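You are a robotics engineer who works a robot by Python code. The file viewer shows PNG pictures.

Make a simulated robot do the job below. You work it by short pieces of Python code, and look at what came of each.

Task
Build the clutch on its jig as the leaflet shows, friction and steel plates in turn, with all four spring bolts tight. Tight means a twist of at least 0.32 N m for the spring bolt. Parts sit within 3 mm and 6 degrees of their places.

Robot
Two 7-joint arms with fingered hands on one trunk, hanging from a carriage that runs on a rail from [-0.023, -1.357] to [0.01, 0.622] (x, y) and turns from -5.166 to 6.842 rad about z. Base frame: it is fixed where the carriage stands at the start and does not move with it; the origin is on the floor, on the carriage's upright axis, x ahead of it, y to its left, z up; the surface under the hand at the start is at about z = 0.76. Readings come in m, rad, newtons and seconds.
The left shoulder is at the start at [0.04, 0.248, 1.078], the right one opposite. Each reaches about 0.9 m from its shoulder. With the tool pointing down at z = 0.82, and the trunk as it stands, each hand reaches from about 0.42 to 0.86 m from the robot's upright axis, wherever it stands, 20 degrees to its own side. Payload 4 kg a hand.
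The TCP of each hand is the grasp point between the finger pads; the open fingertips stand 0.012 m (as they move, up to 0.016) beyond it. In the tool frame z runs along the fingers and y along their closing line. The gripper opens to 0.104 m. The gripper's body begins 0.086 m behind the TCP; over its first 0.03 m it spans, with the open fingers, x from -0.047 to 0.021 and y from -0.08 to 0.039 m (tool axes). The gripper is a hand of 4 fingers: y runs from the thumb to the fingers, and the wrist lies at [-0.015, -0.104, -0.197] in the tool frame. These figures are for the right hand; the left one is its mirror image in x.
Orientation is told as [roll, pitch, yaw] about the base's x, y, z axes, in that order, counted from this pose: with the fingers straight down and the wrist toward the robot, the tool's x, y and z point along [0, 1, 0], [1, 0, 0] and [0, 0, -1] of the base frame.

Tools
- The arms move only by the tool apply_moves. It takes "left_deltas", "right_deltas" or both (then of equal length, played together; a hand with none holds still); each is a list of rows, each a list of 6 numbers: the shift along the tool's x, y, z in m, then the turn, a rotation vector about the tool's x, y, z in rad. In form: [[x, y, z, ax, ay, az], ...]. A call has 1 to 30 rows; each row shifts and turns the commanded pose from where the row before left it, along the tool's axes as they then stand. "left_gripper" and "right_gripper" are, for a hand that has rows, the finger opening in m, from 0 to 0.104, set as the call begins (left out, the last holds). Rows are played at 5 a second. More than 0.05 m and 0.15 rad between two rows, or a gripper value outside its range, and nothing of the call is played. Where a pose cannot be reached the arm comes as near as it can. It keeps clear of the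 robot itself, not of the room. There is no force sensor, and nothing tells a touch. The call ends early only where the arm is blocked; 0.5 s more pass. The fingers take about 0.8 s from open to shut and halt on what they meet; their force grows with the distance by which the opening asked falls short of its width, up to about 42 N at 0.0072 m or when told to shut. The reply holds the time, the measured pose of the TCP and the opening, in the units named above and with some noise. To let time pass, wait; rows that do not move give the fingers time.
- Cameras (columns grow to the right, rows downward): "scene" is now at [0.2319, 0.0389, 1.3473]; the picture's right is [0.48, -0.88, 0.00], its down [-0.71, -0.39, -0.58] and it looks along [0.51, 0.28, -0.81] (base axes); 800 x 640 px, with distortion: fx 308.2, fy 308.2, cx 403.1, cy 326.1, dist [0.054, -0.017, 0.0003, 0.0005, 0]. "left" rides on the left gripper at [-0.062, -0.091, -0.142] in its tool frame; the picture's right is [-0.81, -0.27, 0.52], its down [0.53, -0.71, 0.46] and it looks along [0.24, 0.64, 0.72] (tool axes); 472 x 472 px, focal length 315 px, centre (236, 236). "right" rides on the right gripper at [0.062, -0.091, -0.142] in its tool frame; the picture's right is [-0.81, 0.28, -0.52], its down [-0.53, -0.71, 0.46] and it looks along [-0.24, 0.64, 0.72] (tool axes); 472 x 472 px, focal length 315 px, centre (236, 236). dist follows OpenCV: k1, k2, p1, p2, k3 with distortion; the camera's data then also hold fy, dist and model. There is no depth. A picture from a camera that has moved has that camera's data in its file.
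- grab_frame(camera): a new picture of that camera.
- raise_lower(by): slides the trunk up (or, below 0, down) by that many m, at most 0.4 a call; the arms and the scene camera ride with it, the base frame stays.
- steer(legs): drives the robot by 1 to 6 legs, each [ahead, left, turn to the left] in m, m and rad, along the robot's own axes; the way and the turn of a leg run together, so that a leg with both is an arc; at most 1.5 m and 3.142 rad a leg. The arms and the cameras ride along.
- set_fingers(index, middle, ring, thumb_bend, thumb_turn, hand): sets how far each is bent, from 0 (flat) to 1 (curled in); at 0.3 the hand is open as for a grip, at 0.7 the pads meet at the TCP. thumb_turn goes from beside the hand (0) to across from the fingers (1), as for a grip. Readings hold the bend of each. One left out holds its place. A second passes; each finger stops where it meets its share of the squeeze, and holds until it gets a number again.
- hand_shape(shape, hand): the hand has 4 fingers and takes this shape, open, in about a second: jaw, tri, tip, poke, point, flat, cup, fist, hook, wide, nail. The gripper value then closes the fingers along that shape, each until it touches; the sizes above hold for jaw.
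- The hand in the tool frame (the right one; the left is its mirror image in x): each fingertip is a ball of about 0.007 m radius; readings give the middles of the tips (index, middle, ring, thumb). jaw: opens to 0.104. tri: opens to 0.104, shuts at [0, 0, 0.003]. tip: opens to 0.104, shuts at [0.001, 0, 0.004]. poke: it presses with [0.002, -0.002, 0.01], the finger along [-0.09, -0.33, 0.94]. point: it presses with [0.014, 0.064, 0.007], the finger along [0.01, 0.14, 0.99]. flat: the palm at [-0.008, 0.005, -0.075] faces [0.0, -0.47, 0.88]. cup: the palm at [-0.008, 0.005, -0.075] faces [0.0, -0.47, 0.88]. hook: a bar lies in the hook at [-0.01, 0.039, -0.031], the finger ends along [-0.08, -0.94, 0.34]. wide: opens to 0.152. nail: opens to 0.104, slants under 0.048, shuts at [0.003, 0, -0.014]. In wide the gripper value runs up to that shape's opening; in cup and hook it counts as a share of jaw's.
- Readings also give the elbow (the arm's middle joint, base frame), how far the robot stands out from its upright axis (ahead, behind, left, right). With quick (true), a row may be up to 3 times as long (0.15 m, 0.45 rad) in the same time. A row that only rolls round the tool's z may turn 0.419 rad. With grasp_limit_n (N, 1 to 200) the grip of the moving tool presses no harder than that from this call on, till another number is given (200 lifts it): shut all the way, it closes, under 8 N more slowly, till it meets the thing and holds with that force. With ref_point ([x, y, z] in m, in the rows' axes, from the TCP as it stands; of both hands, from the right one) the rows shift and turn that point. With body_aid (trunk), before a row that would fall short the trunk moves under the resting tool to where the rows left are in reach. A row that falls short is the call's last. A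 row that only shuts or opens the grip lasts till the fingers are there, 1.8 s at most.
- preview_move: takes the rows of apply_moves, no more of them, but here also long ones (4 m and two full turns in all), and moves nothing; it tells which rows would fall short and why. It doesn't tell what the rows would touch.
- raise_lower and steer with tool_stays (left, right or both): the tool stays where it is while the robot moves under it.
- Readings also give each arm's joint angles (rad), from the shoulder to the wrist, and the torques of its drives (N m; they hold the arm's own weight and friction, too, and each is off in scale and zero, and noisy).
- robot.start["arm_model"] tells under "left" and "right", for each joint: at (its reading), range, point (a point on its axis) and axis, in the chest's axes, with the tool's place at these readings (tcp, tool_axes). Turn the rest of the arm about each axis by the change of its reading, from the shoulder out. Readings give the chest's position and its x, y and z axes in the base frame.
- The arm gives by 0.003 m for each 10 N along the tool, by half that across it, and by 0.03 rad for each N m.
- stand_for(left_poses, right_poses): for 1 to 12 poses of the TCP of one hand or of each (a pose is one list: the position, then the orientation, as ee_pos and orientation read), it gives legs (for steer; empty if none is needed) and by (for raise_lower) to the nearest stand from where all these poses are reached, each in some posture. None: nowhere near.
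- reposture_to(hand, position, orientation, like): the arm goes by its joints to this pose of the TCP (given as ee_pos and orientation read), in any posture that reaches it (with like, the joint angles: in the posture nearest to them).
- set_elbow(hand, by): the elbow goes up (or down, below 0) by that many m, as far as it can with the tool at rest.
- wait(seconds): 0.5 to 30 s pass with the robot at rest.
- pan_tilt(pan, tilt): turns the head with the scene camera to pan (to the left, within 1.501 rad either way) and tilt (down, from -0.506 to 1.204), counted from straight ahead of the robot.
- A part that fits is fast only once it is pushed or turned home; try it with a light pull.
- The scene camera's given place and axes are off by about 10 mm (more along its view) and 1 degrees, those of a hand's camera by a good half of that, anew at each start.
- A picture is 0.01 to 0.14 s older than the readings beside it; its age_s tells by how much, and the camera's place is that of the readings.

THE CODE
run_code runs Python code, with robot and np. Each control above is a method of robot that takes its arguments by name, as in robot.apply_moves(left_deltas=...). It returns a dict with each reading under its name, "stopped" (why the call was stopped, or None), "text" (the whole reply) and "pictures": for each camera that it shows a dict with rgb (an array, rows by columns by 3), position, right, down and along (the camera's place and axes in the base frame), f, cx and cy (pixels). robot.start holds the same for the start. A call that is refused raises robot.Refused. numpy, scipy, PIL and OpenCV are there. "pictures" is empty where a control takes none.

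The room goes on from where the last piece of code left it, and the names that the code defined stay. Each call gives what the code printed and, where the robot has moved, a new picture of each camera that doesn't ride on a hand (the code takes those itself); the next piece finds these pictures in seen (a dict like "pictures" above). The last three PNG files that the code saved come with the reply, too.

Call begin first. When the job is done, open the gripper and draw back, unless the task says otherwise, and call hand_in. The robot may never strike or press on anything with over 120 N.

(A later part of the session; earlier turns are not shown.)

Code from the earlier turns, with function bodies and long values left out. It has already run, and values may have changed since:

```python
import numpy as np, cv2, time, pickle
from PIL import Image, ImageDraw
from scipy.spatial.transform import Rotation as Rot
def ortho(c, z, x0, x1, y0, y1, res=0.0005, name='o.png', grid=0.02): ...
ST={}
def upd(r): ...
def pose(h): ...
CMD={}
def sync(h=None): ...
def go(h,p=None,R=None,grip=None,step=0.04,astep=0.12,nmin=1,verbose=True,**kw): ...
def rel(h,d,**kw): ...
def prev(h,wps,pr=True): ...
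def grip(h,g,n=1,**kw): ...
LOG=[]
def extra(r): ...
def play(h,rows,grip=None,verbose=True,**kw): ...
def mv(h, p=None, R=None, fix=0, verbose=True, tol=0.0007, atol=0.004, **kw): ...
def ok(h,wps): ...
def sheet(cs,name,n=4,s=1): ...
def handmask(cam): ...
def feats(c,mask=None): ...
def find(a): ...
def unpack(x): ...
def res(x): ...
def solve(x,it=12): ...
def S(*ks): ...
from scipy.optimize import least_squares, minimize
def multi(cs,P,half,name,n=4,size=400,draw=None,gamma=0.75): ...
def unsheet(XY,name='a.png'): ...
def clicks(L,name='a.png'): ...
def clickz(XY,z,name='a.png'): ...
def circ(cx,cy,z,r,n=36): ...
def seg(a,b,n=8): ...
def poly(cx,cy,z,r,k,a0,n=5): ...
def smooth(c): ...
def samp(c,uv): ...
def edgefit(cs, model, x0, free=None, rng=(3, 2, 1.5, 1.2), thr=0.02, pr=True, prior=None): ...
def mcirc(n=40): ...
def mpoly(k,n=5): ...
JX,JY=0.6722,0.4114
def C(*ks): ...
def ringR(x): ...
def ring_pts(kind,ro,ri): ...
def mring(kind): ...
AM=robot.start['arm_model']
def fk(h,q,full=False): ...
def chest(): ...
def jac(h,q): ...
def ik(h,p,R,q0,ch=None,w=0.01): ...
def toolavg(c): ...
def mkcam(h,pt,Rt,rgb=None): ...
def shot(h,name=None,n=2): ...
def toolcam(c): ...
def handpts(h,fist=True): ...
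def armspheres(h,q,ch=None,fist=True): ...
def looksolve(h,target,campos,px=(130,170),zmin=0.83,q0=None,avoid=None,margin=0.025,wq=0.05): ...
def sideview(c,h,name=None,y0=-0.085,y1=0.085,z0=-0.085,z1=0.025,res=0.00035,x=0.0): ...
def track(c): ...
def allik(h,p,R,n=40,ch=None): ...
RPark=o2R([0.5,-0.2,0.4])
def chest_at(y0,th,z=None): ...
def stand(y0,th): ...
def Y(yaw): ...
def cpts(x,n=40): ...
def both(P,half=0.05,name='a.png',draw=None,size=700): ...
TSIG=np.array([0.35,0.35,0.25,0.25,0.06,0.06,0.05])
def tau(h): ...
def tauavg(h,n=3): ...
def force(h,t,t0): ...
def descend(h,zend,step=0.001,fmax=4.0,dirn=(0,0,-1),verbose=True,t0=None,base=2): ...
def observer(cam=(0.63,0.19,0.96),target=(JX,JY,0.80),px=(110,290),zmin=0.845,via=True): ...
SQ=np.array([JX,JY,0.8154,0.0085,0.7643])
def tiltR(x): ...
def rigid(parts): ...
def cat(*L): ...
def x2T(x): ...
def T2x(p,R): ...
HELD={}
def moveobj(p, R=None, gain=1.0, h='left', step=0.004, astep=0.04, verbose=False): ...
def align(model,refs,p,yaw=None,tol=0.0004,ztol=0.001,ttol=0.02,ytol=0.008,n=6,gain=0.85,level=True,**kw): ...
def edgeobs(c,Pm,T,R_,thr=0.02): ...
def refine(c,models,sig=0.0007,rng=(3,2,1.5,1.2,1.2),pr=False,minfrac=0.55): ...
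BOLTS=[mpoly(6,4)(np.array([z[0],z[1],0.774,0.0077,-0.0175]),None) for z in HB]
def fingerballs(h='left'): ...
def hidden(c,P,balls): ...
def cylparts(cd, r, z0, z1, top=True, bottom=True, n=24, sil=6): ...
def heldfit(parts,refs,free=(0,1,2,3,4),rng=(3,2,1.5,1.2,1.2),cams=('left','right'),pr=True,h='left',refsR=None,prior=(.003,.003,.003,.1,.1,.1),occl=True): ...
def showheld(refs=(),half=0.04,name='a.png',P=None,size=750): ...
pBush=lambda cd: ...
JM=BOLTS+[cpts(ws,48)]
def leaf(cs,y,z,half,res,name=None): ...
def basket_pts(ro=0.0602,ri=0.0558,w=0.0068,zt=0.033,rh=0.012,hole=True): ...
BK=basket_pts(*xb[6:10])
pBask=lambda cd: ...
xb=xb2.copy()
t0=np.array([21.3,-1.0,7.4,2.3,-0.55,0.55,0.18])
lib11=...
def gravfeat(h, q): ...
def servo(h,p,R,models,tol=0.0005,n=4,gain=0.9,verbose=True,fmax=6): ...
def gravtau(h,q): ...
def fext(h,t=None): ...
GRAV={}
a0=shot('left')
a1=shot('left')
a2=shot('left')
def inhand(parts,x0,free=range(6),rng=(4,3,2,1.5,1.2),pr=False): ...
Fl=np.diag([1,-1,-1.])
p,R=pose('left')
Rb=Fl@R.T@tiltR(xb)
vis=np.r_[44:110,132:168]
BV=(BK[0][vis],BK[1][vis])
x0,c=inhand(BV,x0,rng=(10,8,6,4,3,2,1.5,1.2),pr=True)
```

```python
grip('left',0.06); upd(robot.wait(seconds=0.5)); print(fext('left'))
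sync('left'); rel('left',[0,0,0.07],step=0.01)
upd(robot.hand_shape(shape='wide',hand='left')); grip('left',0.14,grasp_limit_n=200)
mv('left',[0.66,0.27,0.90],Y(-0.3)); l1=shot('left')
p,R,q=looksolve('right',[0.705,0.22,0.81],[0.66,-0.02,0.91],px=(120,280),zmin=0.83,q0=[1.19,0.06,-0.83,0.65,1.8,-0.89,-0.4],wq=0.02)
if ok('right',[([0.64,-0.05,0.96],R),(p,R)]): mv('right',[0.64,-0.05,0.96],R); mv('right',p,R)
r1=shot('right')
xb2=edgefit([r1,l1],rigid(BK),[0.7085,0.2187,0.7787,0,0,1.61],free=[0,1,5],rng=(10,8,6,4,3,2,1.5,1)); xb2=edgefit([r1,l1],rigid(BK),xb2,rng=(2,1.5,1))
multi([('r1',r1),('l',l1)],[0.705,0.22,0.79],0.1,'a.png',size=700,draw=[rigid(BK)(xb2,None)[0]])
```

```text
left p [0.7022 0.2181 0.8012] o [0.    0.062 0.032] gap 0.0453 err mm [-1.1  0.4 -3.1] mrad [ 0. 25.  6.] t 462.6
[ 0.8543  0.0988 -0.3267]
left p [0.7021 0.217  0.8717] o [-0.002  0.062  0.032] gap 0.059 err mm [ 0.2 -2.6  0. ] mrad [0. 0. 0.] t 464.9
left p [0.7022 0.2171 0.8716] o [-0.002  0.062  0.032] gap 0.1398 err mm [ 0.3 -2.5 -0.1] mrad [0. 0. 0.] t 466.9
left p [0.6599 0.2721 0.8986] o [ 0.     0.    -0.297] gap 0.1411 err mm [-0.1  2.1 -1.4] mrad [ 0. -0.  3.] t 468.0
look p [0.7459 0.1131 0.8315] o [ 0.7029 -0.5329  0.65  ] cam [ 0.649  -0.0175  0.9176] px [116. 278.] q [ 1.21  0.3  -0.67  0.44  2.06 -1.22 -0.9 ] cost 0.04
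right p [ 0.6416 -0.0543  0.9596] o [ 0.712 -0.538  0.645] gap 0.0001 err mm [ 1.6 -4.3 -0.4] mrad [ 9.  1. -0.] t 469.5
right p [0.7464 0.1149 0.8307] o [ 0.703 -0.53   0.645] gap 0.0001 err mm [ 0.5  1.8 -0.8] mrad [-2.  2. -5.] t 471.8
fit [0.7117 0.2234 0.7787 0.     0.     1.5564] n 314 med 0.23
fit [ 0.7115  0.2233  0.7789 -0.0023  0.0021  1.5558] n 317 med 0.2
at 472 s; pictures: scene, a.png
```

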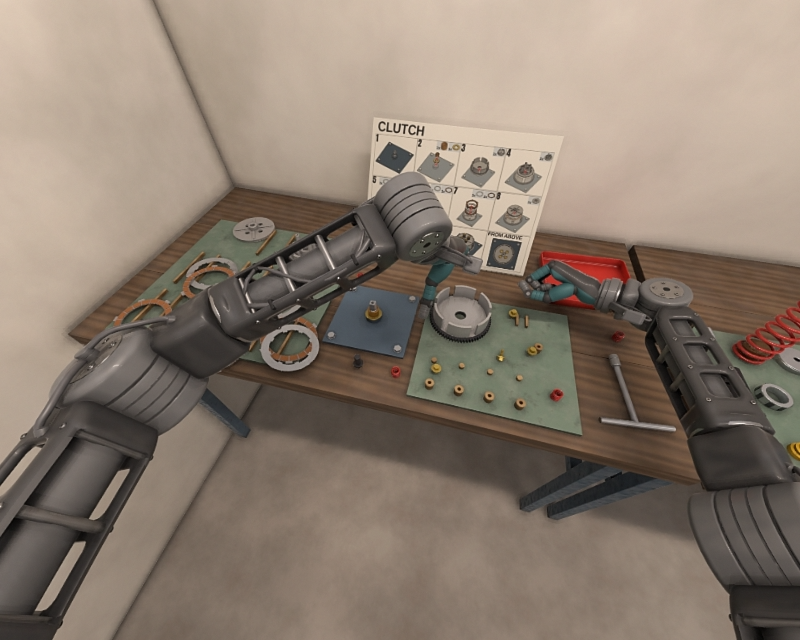

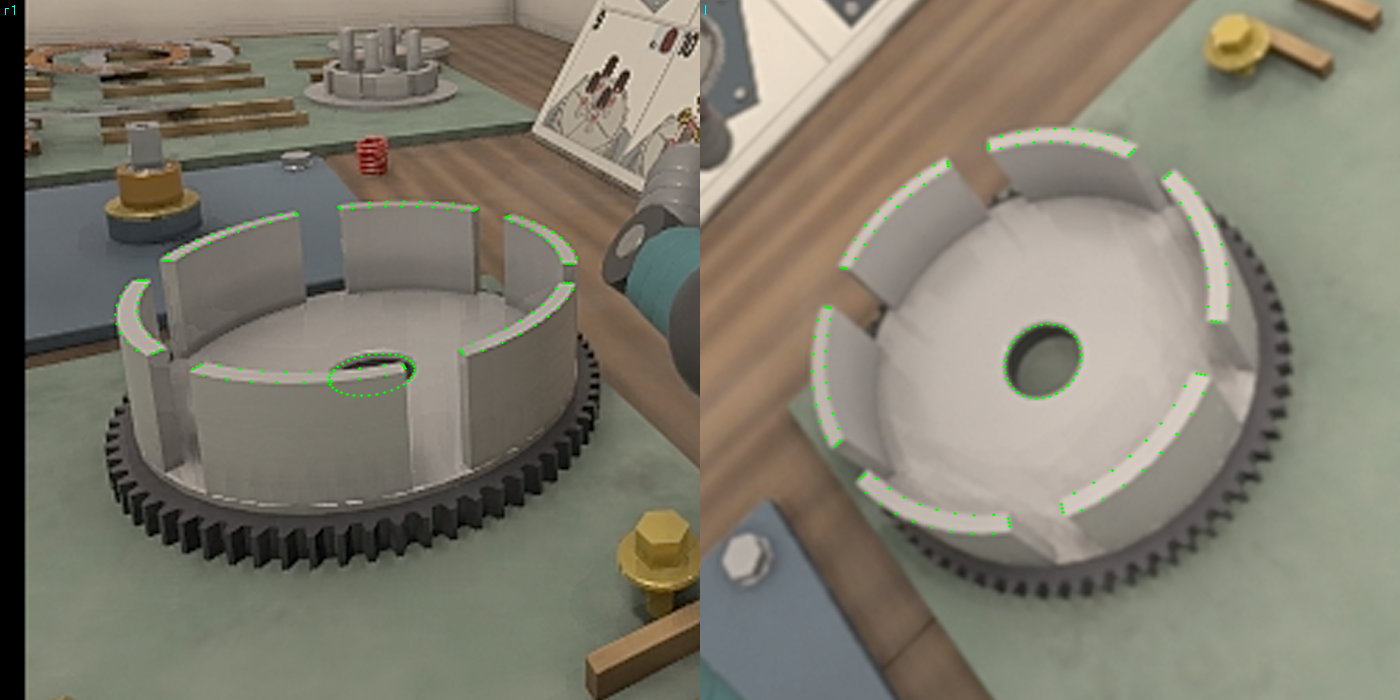

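```python
xb=xb2.copy(); xb[3:5]=0
Rg=Y(xb[5]-np.pi/2-0.08); tgt=np.array([xb[0],xb[1],0.7945])-Rg@np.array([0.005,0,0])
pw,Rw=x2T(xb); mods=[(pw+BK[0][i:i+22]@Rw.T,BK[1][i:i+22]@Rw.T) for i in range(0,132,22)]+[cpts([*xb[:3],0.012])]
mv('left',tgt+[0,0,0.06],Rg); mv('left',tgt+[0,0,0.025],Rg,step=0.012); servo('left',tgt+[0,0,0.025],Rg,mods,tol=0.001,n=2)
hit,t0=descend('left',tgt[2],step=0.005,fmax=3,verbose=False); print(hit,fext('left'))
if not hit:
    a0=servo('left',tgt,Rg,mods,tol=0.001,n=1); b0=shot('right')
    grip('left',0.0,grasp_limit_n=22); upd(robot.wait(seconds=0.5)); print(ST['left_fingertips'],ST['left_bend'],fext('left')); b1=shot('right')
    multi([('0',b0),('1',b1)],pose('left')[0]+[0,0,0.015],0.095,'a.png',size=850)
```

```text
left p [0.7101 0.2187 0.8541] o [ 0.001  0.004 -0.098] gap 0.1411 err mm [-0.9  0.4 -0.4] mrad [ 1.  4. -3.] t 473.0
left p [0.7129 0.2201 0.8218] o [ 0.001  0.004 -0.098] gap 0.1411 err mm [1.9 1.8 2.3] mrad [ 1.  4. -3.] t 474.1
  servo err mm [1.4 1.2 2.8] mrad [ 1.  3. -3.] F [ 0.1 -0.4  0.3]
  servo err mm [ 0.6 -0.1 -0.4] mrad [ 2.  3. -2.] F [-0.2  0.1 -0.1]
False [ 0.9261 -0.3351 -0.3907]
  servo err mm [ 0.8 -1.1 -0.6] mrad [ 2.  4. -3.] F [ 0.9 -0.3 -0.4]
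  servo err mm [-0.7  1.   0.5] mrad [ 1.  2. -3.] F [ 0.6 -0.3 -0.6]
left p [0.7113 0.2176 0.7954] o [ 0.001  0.002 -0.098] gap 0.1296 err mm [ 1.  -1.7  0.4] mrad [-0.  0.  0.] t 479.1
[[-0.0063, 0.0649, -0.0018], [0.0107, 0.0642, 0.003], [0.0287, 0.0611, 0.0002], [-0.0007, -0.0643, -0.0015]] [0.28, 0.28, 0.29, 0.1, 0.97] [ 0.7846 -0.4445  1.8853]
at 480 s; pictures: scene, a.png
```

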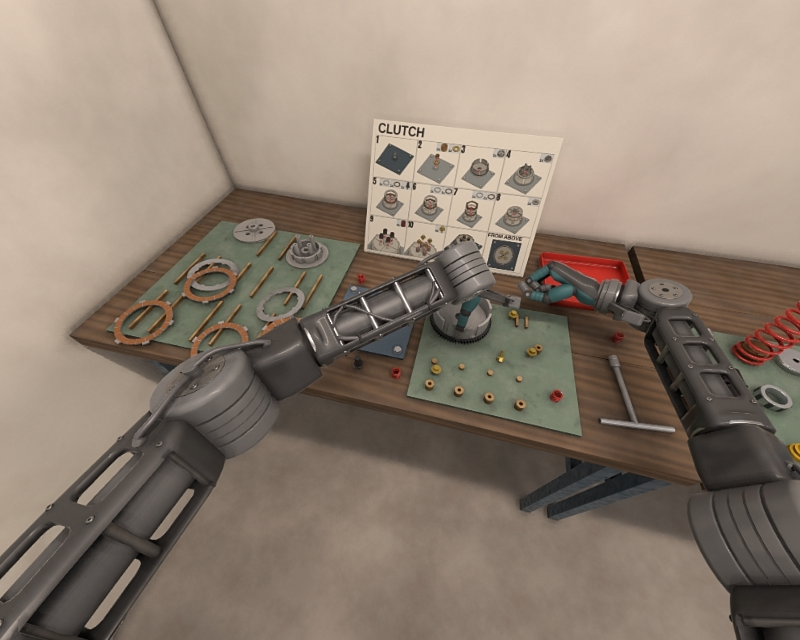

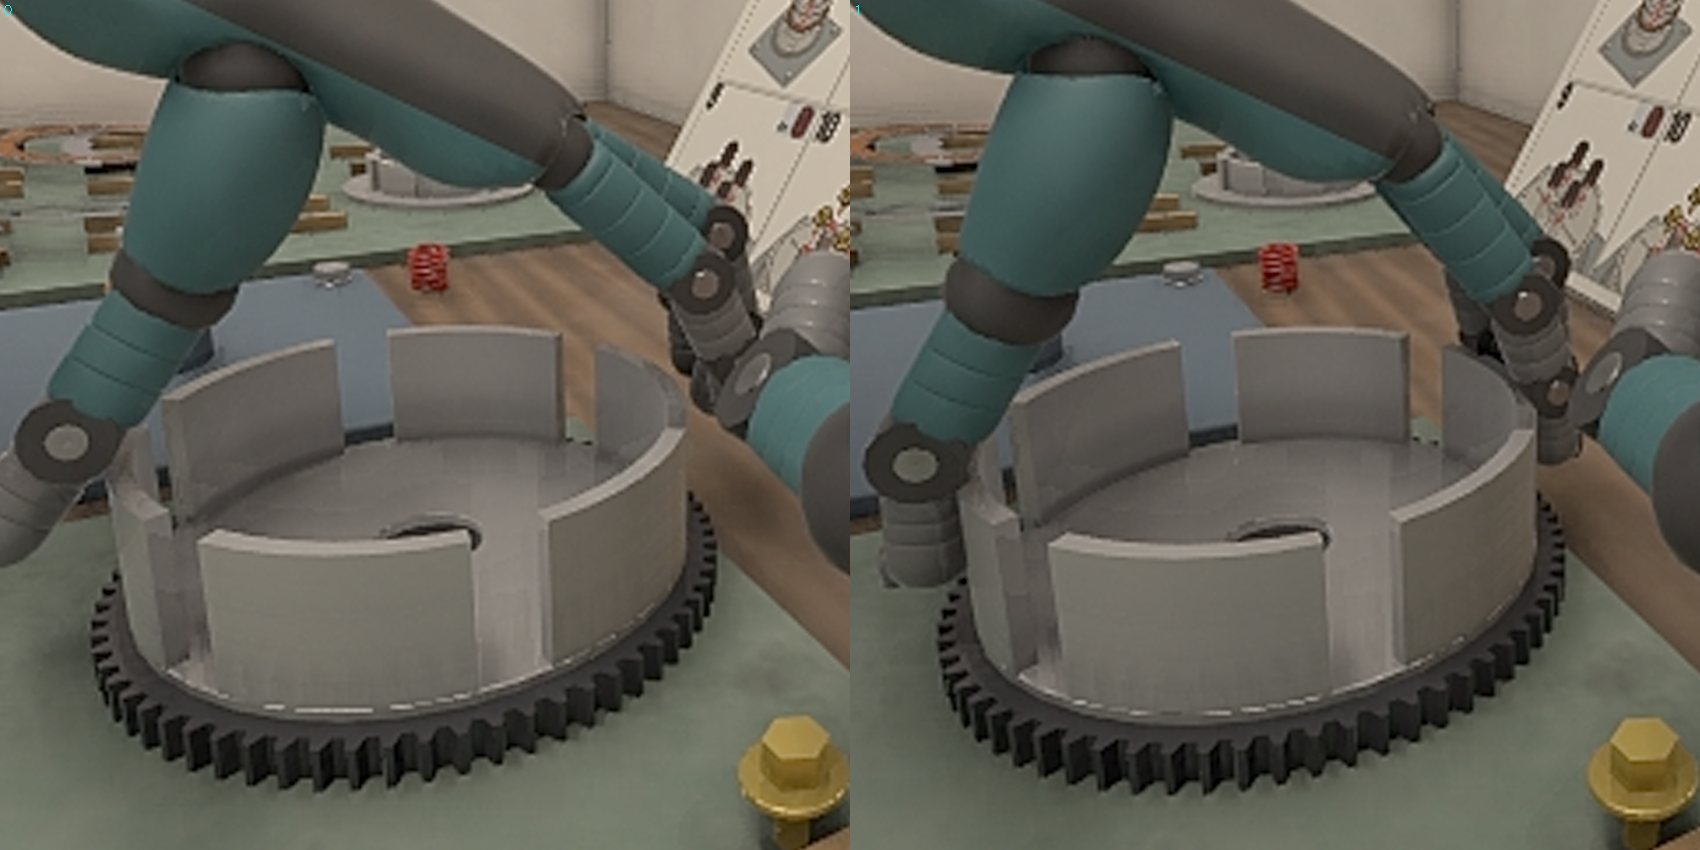

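```python
p,R=pose('left'); x0=T2x(Fl@R.T@(xb[:3]-p),Fl@R.T@tiltR(xb))
x0,c=inhand(BV,x0,pr=True)
rel('left',[0,0,0.011],step=0.004)
for i in range(7):
    x0,c=inhand(BV,x0); print(ST['time_s'],np.round(x0*1000,1),np.round(fext('left'),1),ST['left_bend'],ST['left_finger_gap']); upd(robot.wait(seconds=1.0))
b2=shot('right')
multi([('0',c)],[0,0,0],0.085,'b.png',size=600,draw=[rigid(BV)(x0,c)[0]])
multi([('1',b1),('2',b2)],pose('left')[0]+[0,0,0.005],0.095,'a.png',size=750)
```

```text
fit [ 0.0038  0.0003 -0.0173  0.0023  0.0031  0.0956] n 108 med 0.2
left p [0.7092 0.2185 0.8019] o [-0.003 -0.001 -0.094] gap 0.1151 err mm [-1.1 -0.8 -4.1] mrad [-5. -2.  4.] t 480.8
480.8 [  4.3   0.8 -18.8  10.6 -26.1  98.2] [ 1.1 -0.5 -8.2] [0.29, 0.28, 0.3, 0.13, 0.96] 0.1151
481.8 [  4.5   0.7 -19.4   7.5 -12.2  90.9] [ 0.2 -0.1 -7.5] [0.29, 0.28, 0.3, 0.13, 0.97] 0.114
482.8 [  4.4   0.8 -19.4   9.7 -12.5  92.5] [ 0.1 -0.1 -7.3] [0.29, 0.28, 0.3, 0.13, 0.97] 0.114
483.8 [  3.9   1.2 -19.2  10.9  -8.   99.7] [ 0.3 -0.2 -7.4] [0.29, 0.28, 0.3, 0.13, 0.96] 0.1142
484.8 [  3.8   1.2 -19.3  10.1  -7.5 100.1] [ 0.1 -0.2 -7.4] [0.29, 0.28, 0.3, 0.13, 0.96] 0.1142
485.8 [  3.6   1.2 -19.2  11.1  -3.8  98.2] [ 0.4 -0.3 -7.4] [0.29, 0.28, 0.3, 0.13, 0.96] 0.1133
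486.8 [  3.6   1.2 -19.2  11.5  -3.8  98.1] [ 0.3 -0.3 -7.4] [0.29, 0.28, 0.3, 0.13, 0.96] 0.1133
at 488 s; pictures: scene, b.png, a.png
```

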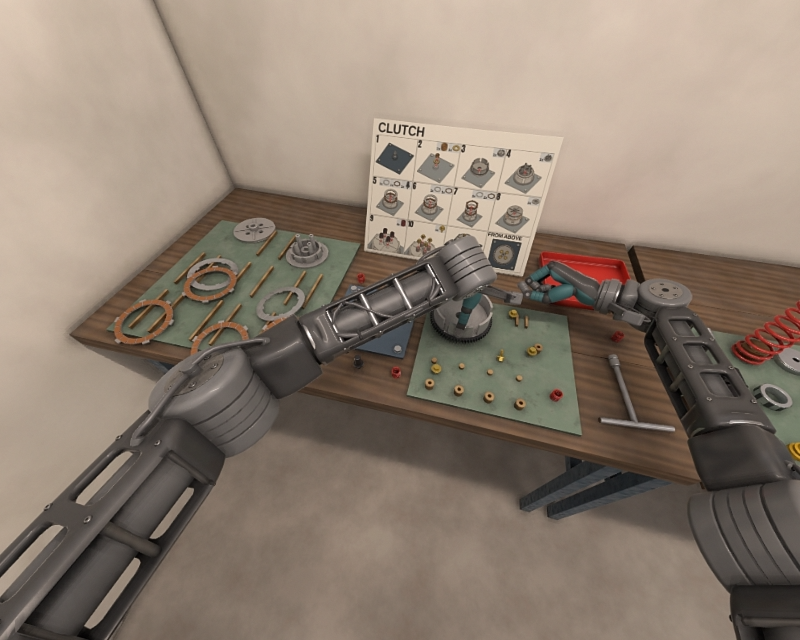

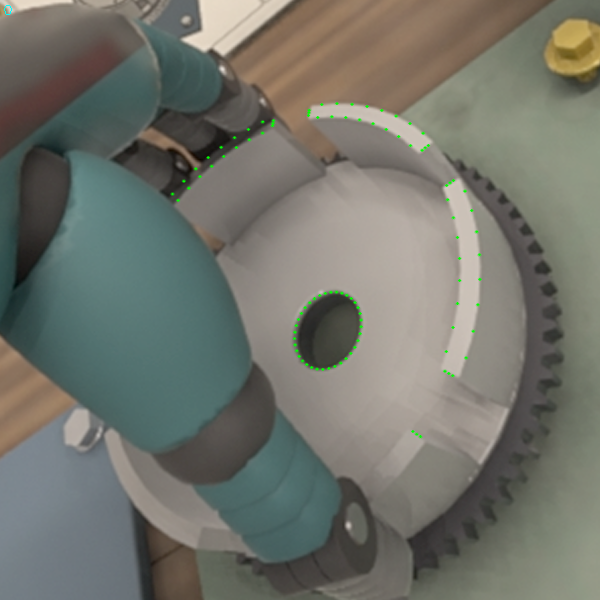

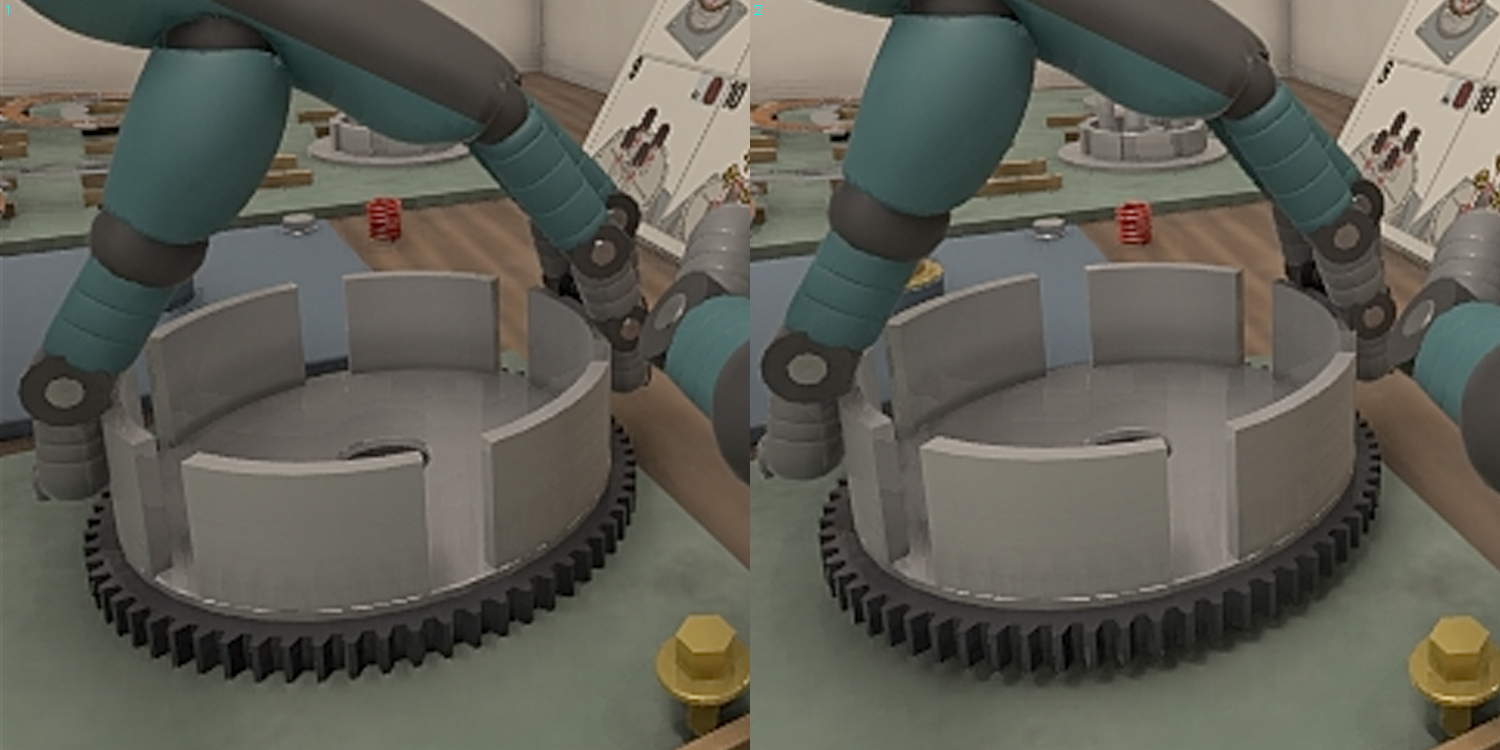

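```python
def chk():
    global x0
    x0,c=inhand(BV,x0); F=fext('left'); print(ST['time_s'],pose('left')[0],np.round(x0*1000,1),np.round(F,1),ST['left_bend'])
    if x0[2]<-0.023 or F[2]>-5: raise RuntimeError('slipping')
for i in range(3): rel('left',[0,0,0.019],step=0.005,verbose=False); chk()
p=pose('left')[0]; goal=np.array([JX+0.001,JY-0.004,p[2]]); d=(goal-p)/4
for i in range(4): rel('left',d,step=0.009,verbose=False); chk()
mv('right',[0.66,0.05,0.96],verbose=False); observer(cam=(0.60,0.17,0.93),target=(JX,JY,0.81),px=(120,290),zmin=0.84,via=False); chk()
HELD['T']=(Fl@x0[:3],Fl@tiltR(x0))
x=heldfit(pBask,BOLTS,free=range(6),rng=(4,3,2,1.5,1.2)); showheld(BOLTS,0.1,P=[JX,JY,0.83])
```

```text
489.7 [0.7107 0.2182 0.8224] [  3.9   1.  -19.4  11.3  -9.1  91. ] [ 0.4 -0.2 -7.7] [0.29, 0.28, 0.3, 0.13, 0.97]
490.8 [0.7104 0.2187 0.8417] [  4.    1.1 -19.5   9.7  -9.1  94.4] [-0.3 -0.1 -6.7] [0.29, 0.28, 0.3, 0.13, 0.97]
491.9 [0.7093 0.2185 0.8604] [  3.9   1.3 -19.3  11.1  -7.5  95.6] [ 0.9 -0.9 -7.9] [0.29, 0.28, 0.3, 0.13, 0.96]
493.6 [0.7008 0.2647 0.8597] [  3.9   1.3 -19.5   9.9  -7.8  96.3] [ 0.8 -0.3 -7.8] [0.29, 0.28, 0.3, 0.13, 0.96]
495.3 [0.6921 0.3139 0.8625] [  3.8   1.2 -19.6  10.2  -3.   94.3] [ 0.6 -0.4 -7.3] [0.29, 0.28, 0.3, 0.13, 0.96]
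497.1 [0.6836 0.3627 0.862 ] [  3.7   1.2 -19.7   9.6  -1.6  94.4] [ 0.1 -0.4 -7.4] [0.29, 0.28, 0.3, 0.13, 0.96]
498.8 [0.6735 0.4081 0.8608] [  3.8   1.2 -19.7  10.6  -3.   94.4] [-0.1 -0.2 -7.2] [0.29, 0.28, 0.3, 0.13, 0.96]
look p [0.7064 0.3027 0.8597] o [ 0.47   -0.6611  0.8436] cam [0.6  0.17 0.93] px [120. 290.] q [ 1.16  0.29 -1.01  0.96  2.17 -0.74 -0.82] cost 0.0
right p [0.7057 0.3034 0.855 ] o [ 0.469 -0.656  0.849] gap 0.0001 err mm [-0.7  0.7 -4.7] mrad [-4.  3.  5.] t 502.8
502.8 [0.6732 0.4101 0.8602] [  3.6   1.5 -19.8   8.6  -0.7 100.3] [ 0.2  0.3 -7.2] [0.29, 0.28, 0.3, 0.13, 0.96]
  obj [ 0.6713  0.4138  0.8406 -0.0012  0.014   1.5769] in hand [ 3.6 -1.5 20.1] [[1, 3], [1, 2]]
at 503 s; pictures: scene, a.png
```

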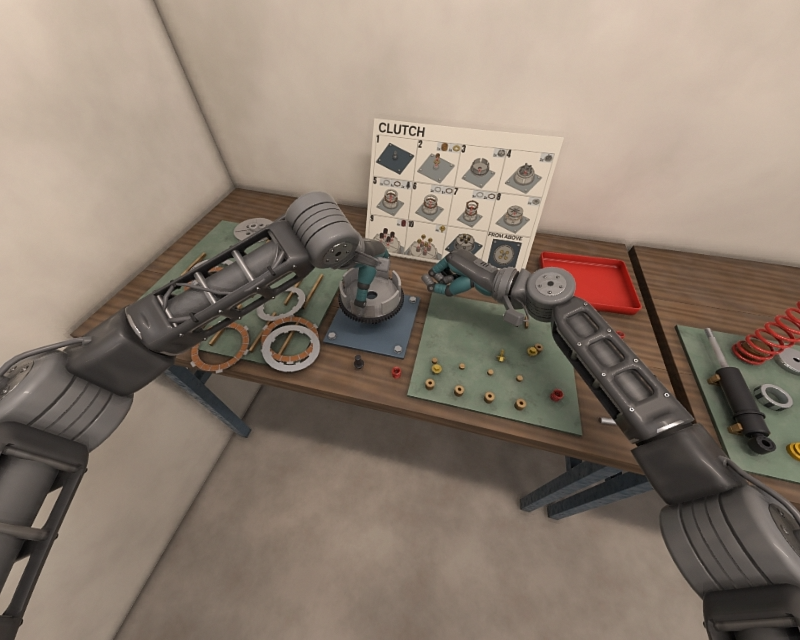

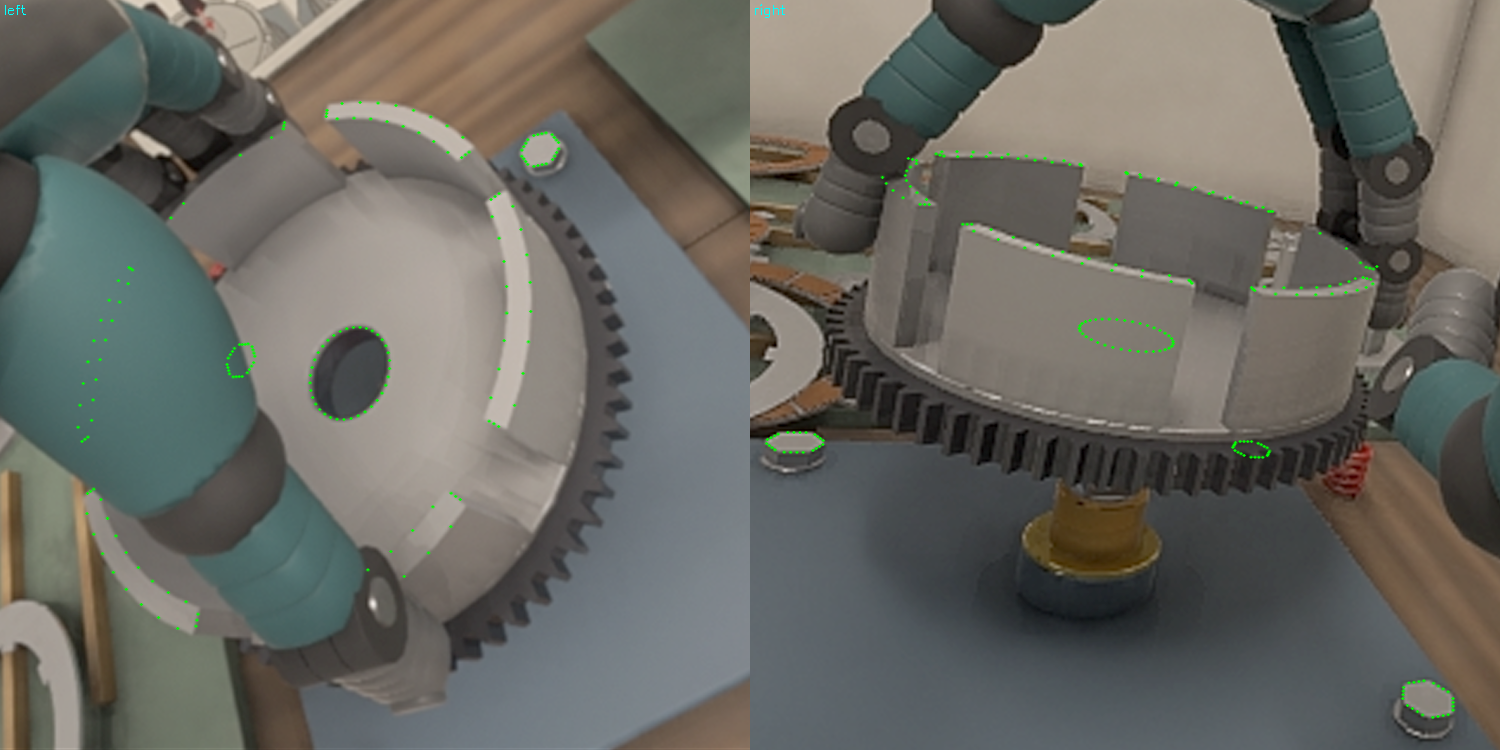

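```python
BY=np.pi/2-0.0175
kw=dict(free=range(6))
x=align(pBask,BOLTS,[JX,JY,0.832],yaw=BY,tol=0.0008,n=3,ttol=0.01,**kw)
x=align(pBask,JM[:4],[JX,JY,0.820],yaw=BY,tol=0.001,n=1,ttol=0.015,**kw); print(fext('left'))
TOP=[cpts([JX,JY,0.8155,0.0028],16),mpoly(4,6)(SQ,None)]
x=align(pBask,BOLTS+TOP,[JX,JY,0.8105],yaw=BY,tol=0.0004,n=5,ttol=0.015,ytol=0.012,refsR=BOLTS,**kw); print(fext('left'))
showheld(BOLTS+TOP,0.06,P=[JX,JY,0.81])
```

```text
obj [ 0.6713  0.4138  0.8406 -0.0011  0.014   1.5768] in hand [ 3.6 -1.5 20.1] [[1, 3], [1, 2]]
  obj [ 0.6715  0.4098  0.8323  0.0028 -0.0068  1.5551] in hand [ 3.8 -1.2 20.5] [[1, 3], [1, 2]]
  obj [ 0.6724  0.4123  0.8316  0.004  -0.0056  1.5558] in hand [ 3.8 -1.4 20.2] [[1, 3], [1, 2]]
  obj [ 0.6725  0.4111  0.8319  0.0021 -0.0041  1.5544] in hand [ 3.6 -1.5 20.1] [[1, 3], [1, 2]]
  obj [ 0.6725  0.4111  0.8319  0.0021 -0.0039  1.5543] in hand [ 3.6 -1.5 20.1] [[1, 3], [1, 2]]
  obj [ 0.6726  0.4109  0.8205  0.0106 -0.0002  1.5436] in hand [ 4.  -1.1 20. ] [[1, 3], [1, 2]]
[ 0.9176 -0.4357 -7.7505]
  obj [0.6726 0.4108 0.8205 0.0102 0.0003 1.5433] in hand [ 4.  -1.2 19.8] [[1, 3, 5], [1, 2]]
  obj [ 0.6715  0.4107  0.8116  0.01   -0.0058  1.5456] in hand [ 4.  -1.5 20.1] [[1, 3, 4, 5], [1, 2]]
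  obj [ 0.6733  0.4114  0.8105  0.005  -0.0035  1.5562] in hand [ 3.7 -1.6 20.1] [[1, 3, 4, 5], [1, 2]]
  obj [ 0.6713  0.4114  0.8099  0.0056 -0.0054  1.5558] in hand [ 3.9 -1.4 20.3] [[1, 3, 4, 5], [1, 2]]
  obj [ 0.6723  0.412   0.8101  0.0066 -0.0046  1.5548] in hand [ 3.8 -1.4 20.3] [[1, 3, 4, 5], [1, 2]]
  obj [ 0.6719  0.4104  0.8098  0.0022 -0.0052  1.5531] in hand [ 3.6 -1.4 20.4] [[1, 3, 4, 5], [1, 2]]
[ 0.5059 -0.2566 -7.3493]
at 510 s; pictures: scene, a.png
```

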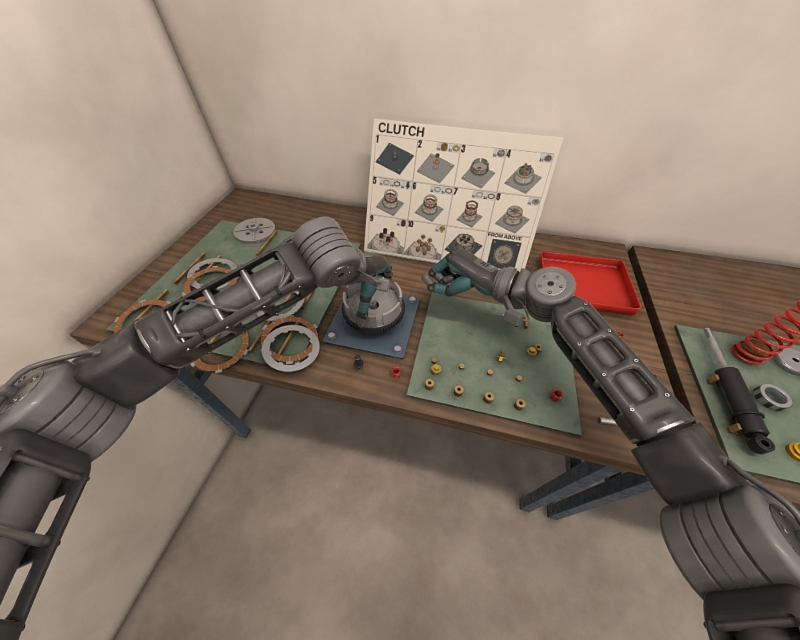

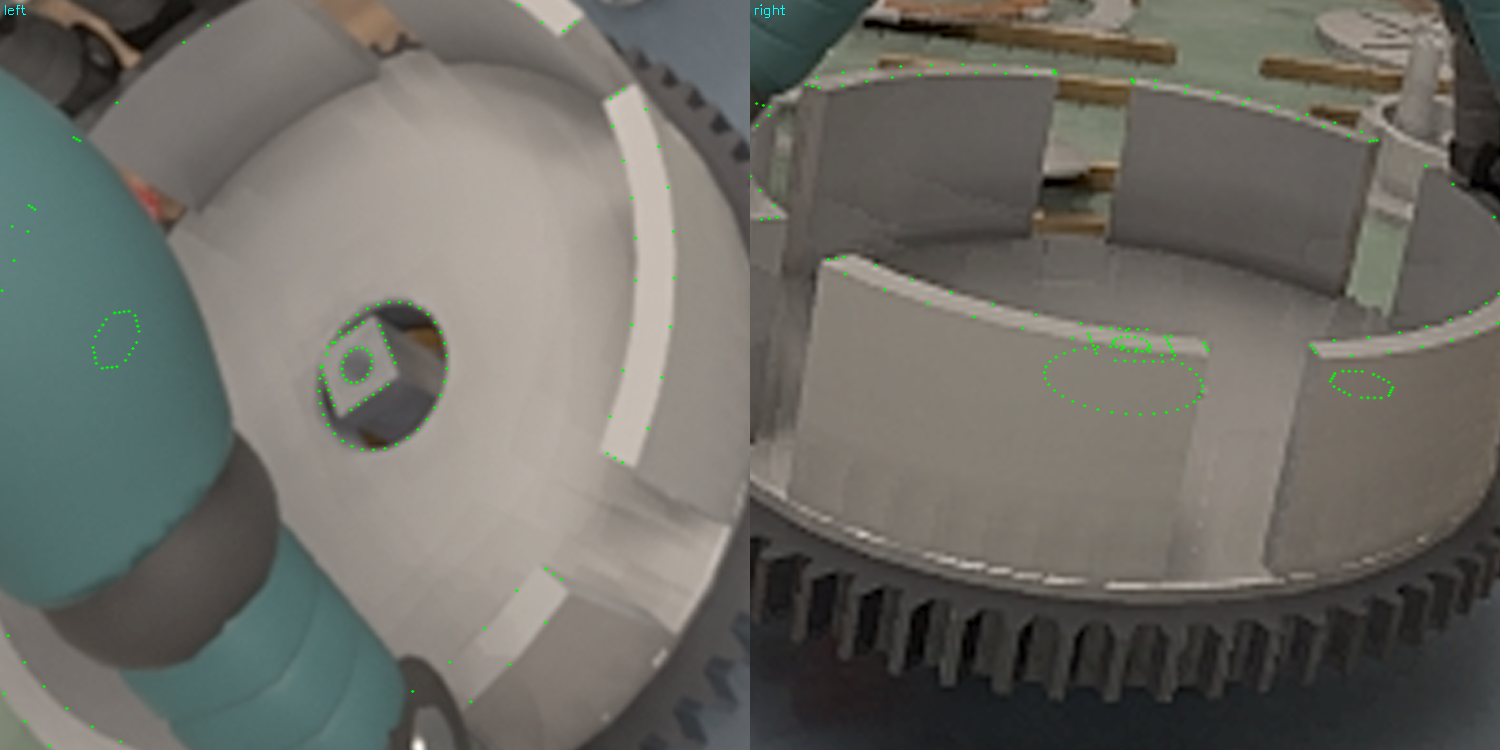

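```python
x=align(pBask,BOLTS+TOP,[JX,JY,0.8098],tol=0.0004,n=4,ttol=0.03,gain=0.5,refsR=BOLTS,**kw)
for i in range(12):
    rel('left',[0,0,-0.0015],verbose=False); x=heldfit(pBask,BOLTS+TOP,refsR=BOLTS,pr=False,**kw); F=fext('left'); print(np.round(x,4),np.round(F,1))
    if F[2]>-3.5: break
showheld(BOLTS+TOP,0.06,P=[JX,JY,0.80])
```

```text
obj [ 0.6719  0.4104  0.8098  0.002  -0.0051  1.5531] in hand [ 3.6 -1.4 20.4] [[1, 3, 4, 5], [1, 2]]
  obj [ 0.6719  0.4113  0.81    0.0025 -0.0053  1.5521] in hand [ 3.6 -1.5 20.3] [[1, 3, 4, 5], [1, 2]]
[ 0.6723  0.4114  0.8087  0.0036 -0.0038  1.5518] [-0.4 -0.  -7.1]
[ 0.6726  0.4115  0.8066  0.0039 -0.0034  1.5528] [-0.7  0.1 -6.7]
[ 0.6727  0.4115  0.8059  0.0033 -0.0023  1.5526] [-0.7  0.4 -6.5]
[ 0.6727  0.4115  0.8048  0.0024 -0.0015  1.5516] [-1.4  0.1 -6.3]
[ 0.672   0.4112  0.8027  0.003  -0.0031  1.5514] [-0.4  0.  -7. ]
[ 0.6722  0.4114  0.8008  0.0019 -0.0022  1.5532] [-0.8 -0.1 -6.6]
[ 0.6725  0.4114  0.7989  0.001  -0.0032  1.552 ] [-0.7  0.1 -6.7]
[ 0.6726  0.4109  0.7984  0.0049 -0.0023  1.5489] [-0.9  0.2 -6.8]
[ 0.6725  0.411   0.7961  0.0045 -0.0008  1.5511] [-1.2  0.3 -6.8]
[ 0.6728  0.411   0.7953  0.0015 -0.0026  1.5514] [-0.8  0.2 -7. ]
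[ 0.6722  0.4114  0.7935  0.0017 -0.0028  1.5531] [ 0.1 -0.8 -7.2]
[ 0.6729  0.4118  0.7927 -0.0001 -0.0015  1.5538] [-0.4 -1.2 -5.7]
at 517 s; pictures: scene, a.png
```

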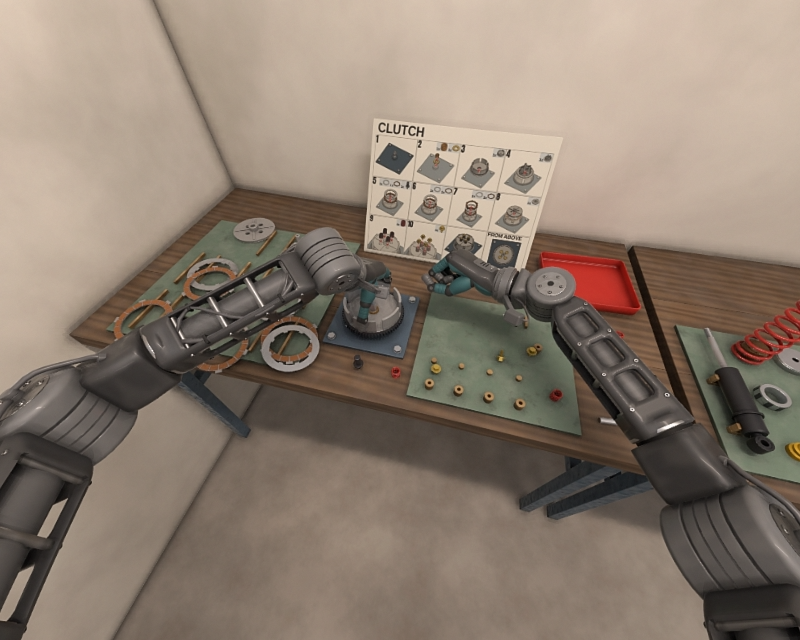

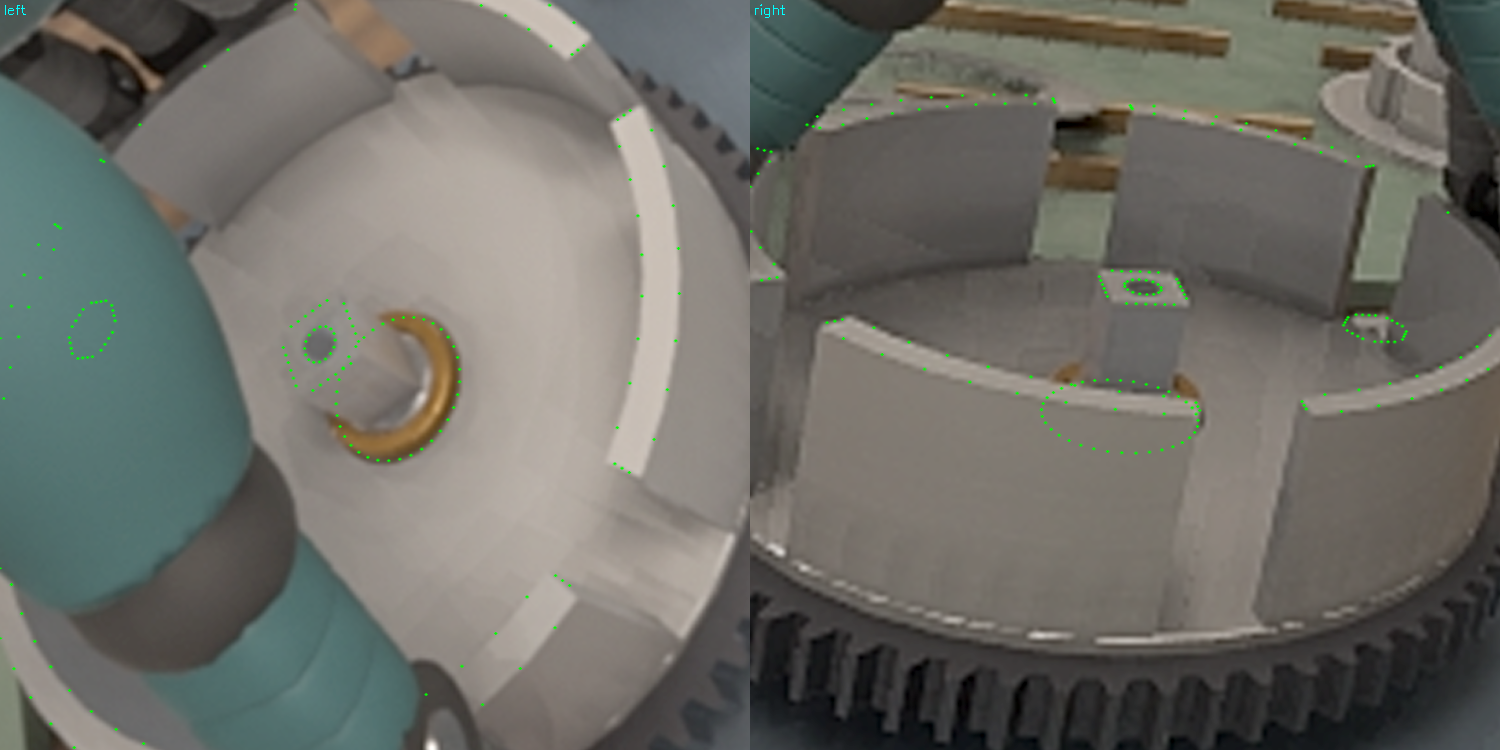

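```python
for i in range(6):
    rel('left',[0,0,-0.001],verbose=False); x=heldfit(pBask,BOLTS+TOP,refsR=BOLTS,pr=False,**kw); F=fext('left'); print(np.round(x,4),np.round(F,1))
    if F[2]>1: break
grip('left',0.138); upd(robot.wait(seconds=0.5)); print(fext('left'))
rel('left',[0,0,0.07],step=0.01)
a=refine(shot('left'),BOLTS);b=refine(shot('right'),BOLTS)
xB=edgefit([a,b],rigid(basket_pts(*[0.0605,0.0558,0.0069,0.0329],hole=False)),x,rng=(3,2,1.5,1))
multi([('L',a),('R',b)],[JX,JY,0.80],0.085,'a.png',size=750,draw=[rigid(BK)(xB,None)[0]])
```

```text
[ 0.6729  0.4117  0.7926  0.0004 -0.0009  1.5543] [-1.5 -1.2 -3.7]
[ 0.6728  0.4118  0.7927  0.0005 -0.0017  1.5536] [-0.3 -0.7 -1.4]
[ 0.6728  0.4117  0.7928  0.0008 -0.0014  1.5533] [ 0.3 -0.7 -1.3]
[ 0.6729  0.4117  0.7928  0.0042 -0.0019  1.5528] [-1.9  0.6  2.1]
left p [0.6743 0.4074 0.8093] o [ 0.    -0.017 -0.115] gap 0.1405 err mm [ 1.8 -0.2  1. ] mrad [1. 3. 1.] t 520.3
[-1.1796  0.2305  1.901 ]
left p [0.6739 0.4079 0.8769] o [ 0.    -0.018 -0.115] gap 0.1386 err mm [ 1.4  0.3 -1.4] mrad [1. 2. 1.] t 523.3
fit [ 0.673   0.4118  0.7924  0.0001 -0.0018  1.5532] n 243 med 0.19
at 523 s; pictures: scene, a.png
```

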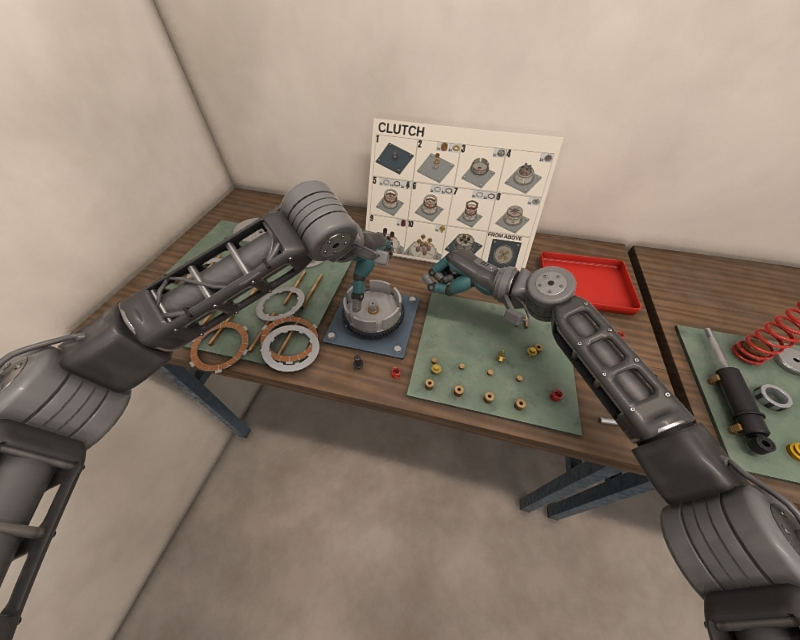

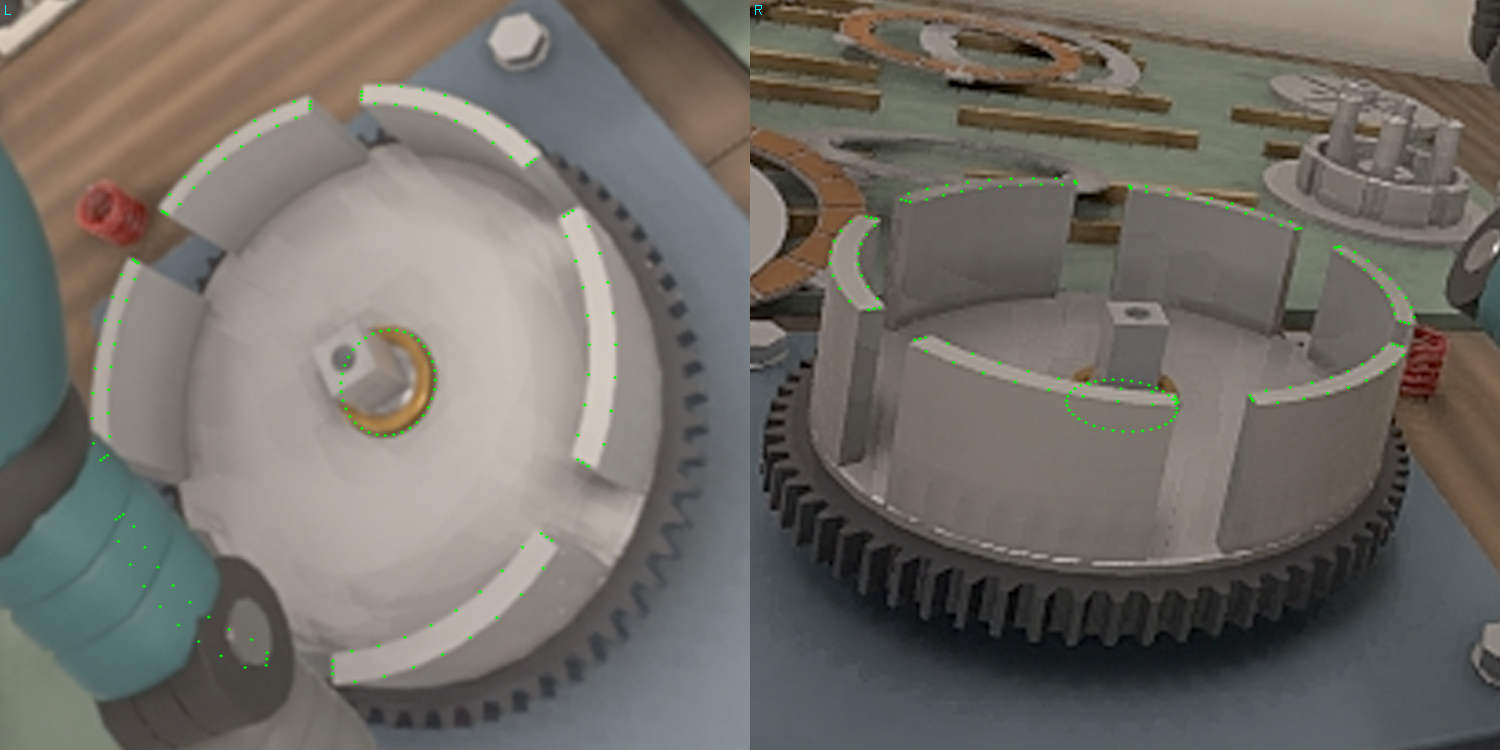

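```python
mv('left',[0.62,0.55,0.95],Y(-0.3))
def park():
    if pose('right')[0][2]<0.95: mv('right',pose('right')[0]*[1,1,0]+[-0.03,-0.1,0.96],verbose=False)
    pc,Rc=chest(); mv('right',pc*[1,1,0]+Rc@np.array([0.56,-0.22,1.03]),Rc@RPark,verbose=False)
park()
upd(robot.hand_shape(shape='tri',hand='left')); grip('left',0.072,grasp_limit_n=200)
stand(0.40,-0.45); upd(robot.pan_tilt(pan=0.6,tilt=0.85))
HC=np.array([0.8402,0.6398]); HS=[]
for p,yaw in (([0.76,0.62,0.90],-0.3),([0.80,0.66,0.87],-0.9),([0.83,0.64,0.86],-0.1)):
    if ok('left',[(p,Y(yaw))]): mv('left',p,Y(yaw)); HS.append(shot('left'))
print(ST['left_elbow'],ST['left_joint angles'])
ims=[ortho(c,0.790,HC[0]-0.06,HC[0]+0.06,HC[1]-0.06,HC[1]+0.06,res=0.0002,name=None,grid=0.02) for c in HS]
Image.fromarray(np.hstack([np.array(i) for i in ims])).save('a.png')
```

```text
left p [0.6232 0.5484 0.9504] o [-0.002  0.    -0.303] gap 0.1386 err mm [ 3.2 -1.6  0.4] mrad [-2.  1. -3.] t 524.8
left p [0.6238 0.5491 0.952 ] o [ 0.     0.    -0.301] gap 0.0709 err mm [ 3.8 -0.9  2. ] mrad [-0. -0. -1.] t 530.4
[] None [0.0078, 0.3997, 1.0286] [0.0045, 0.3975, -0.441] [0.6937, 0.3945, 0.9513] [0.4196, -0.0392, 1.026]
left p [0.7621 0.6175 0.9041] o [-0.002  0.004 -0.305] gap 0.0709 err mm [ 2.1 -2.5  4.1] mrad [-1.  4. -5.] t 536.4
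left p [0.7985 0.6628 0.8658] o [-0.002 -0.002 -0.899] gap 0.0709 err mm [-1.5  2.8 -4.2] mrad [-3.  0.  1.] t 538.0
left p [0.8309 0.6416 0.8615] o [ 0.    -0.005 -0.094] gap 0.0709 err mm [0.9 1.6 1.5] mrad [-0. -5.  6.] t 539.9
[0.4086, 0.7998, 0.9878] [1.208, 1.148, -0.939, 1.264, 1.087, -1.203, 0.407]
at 540 s; pictures: scene, a.png
```

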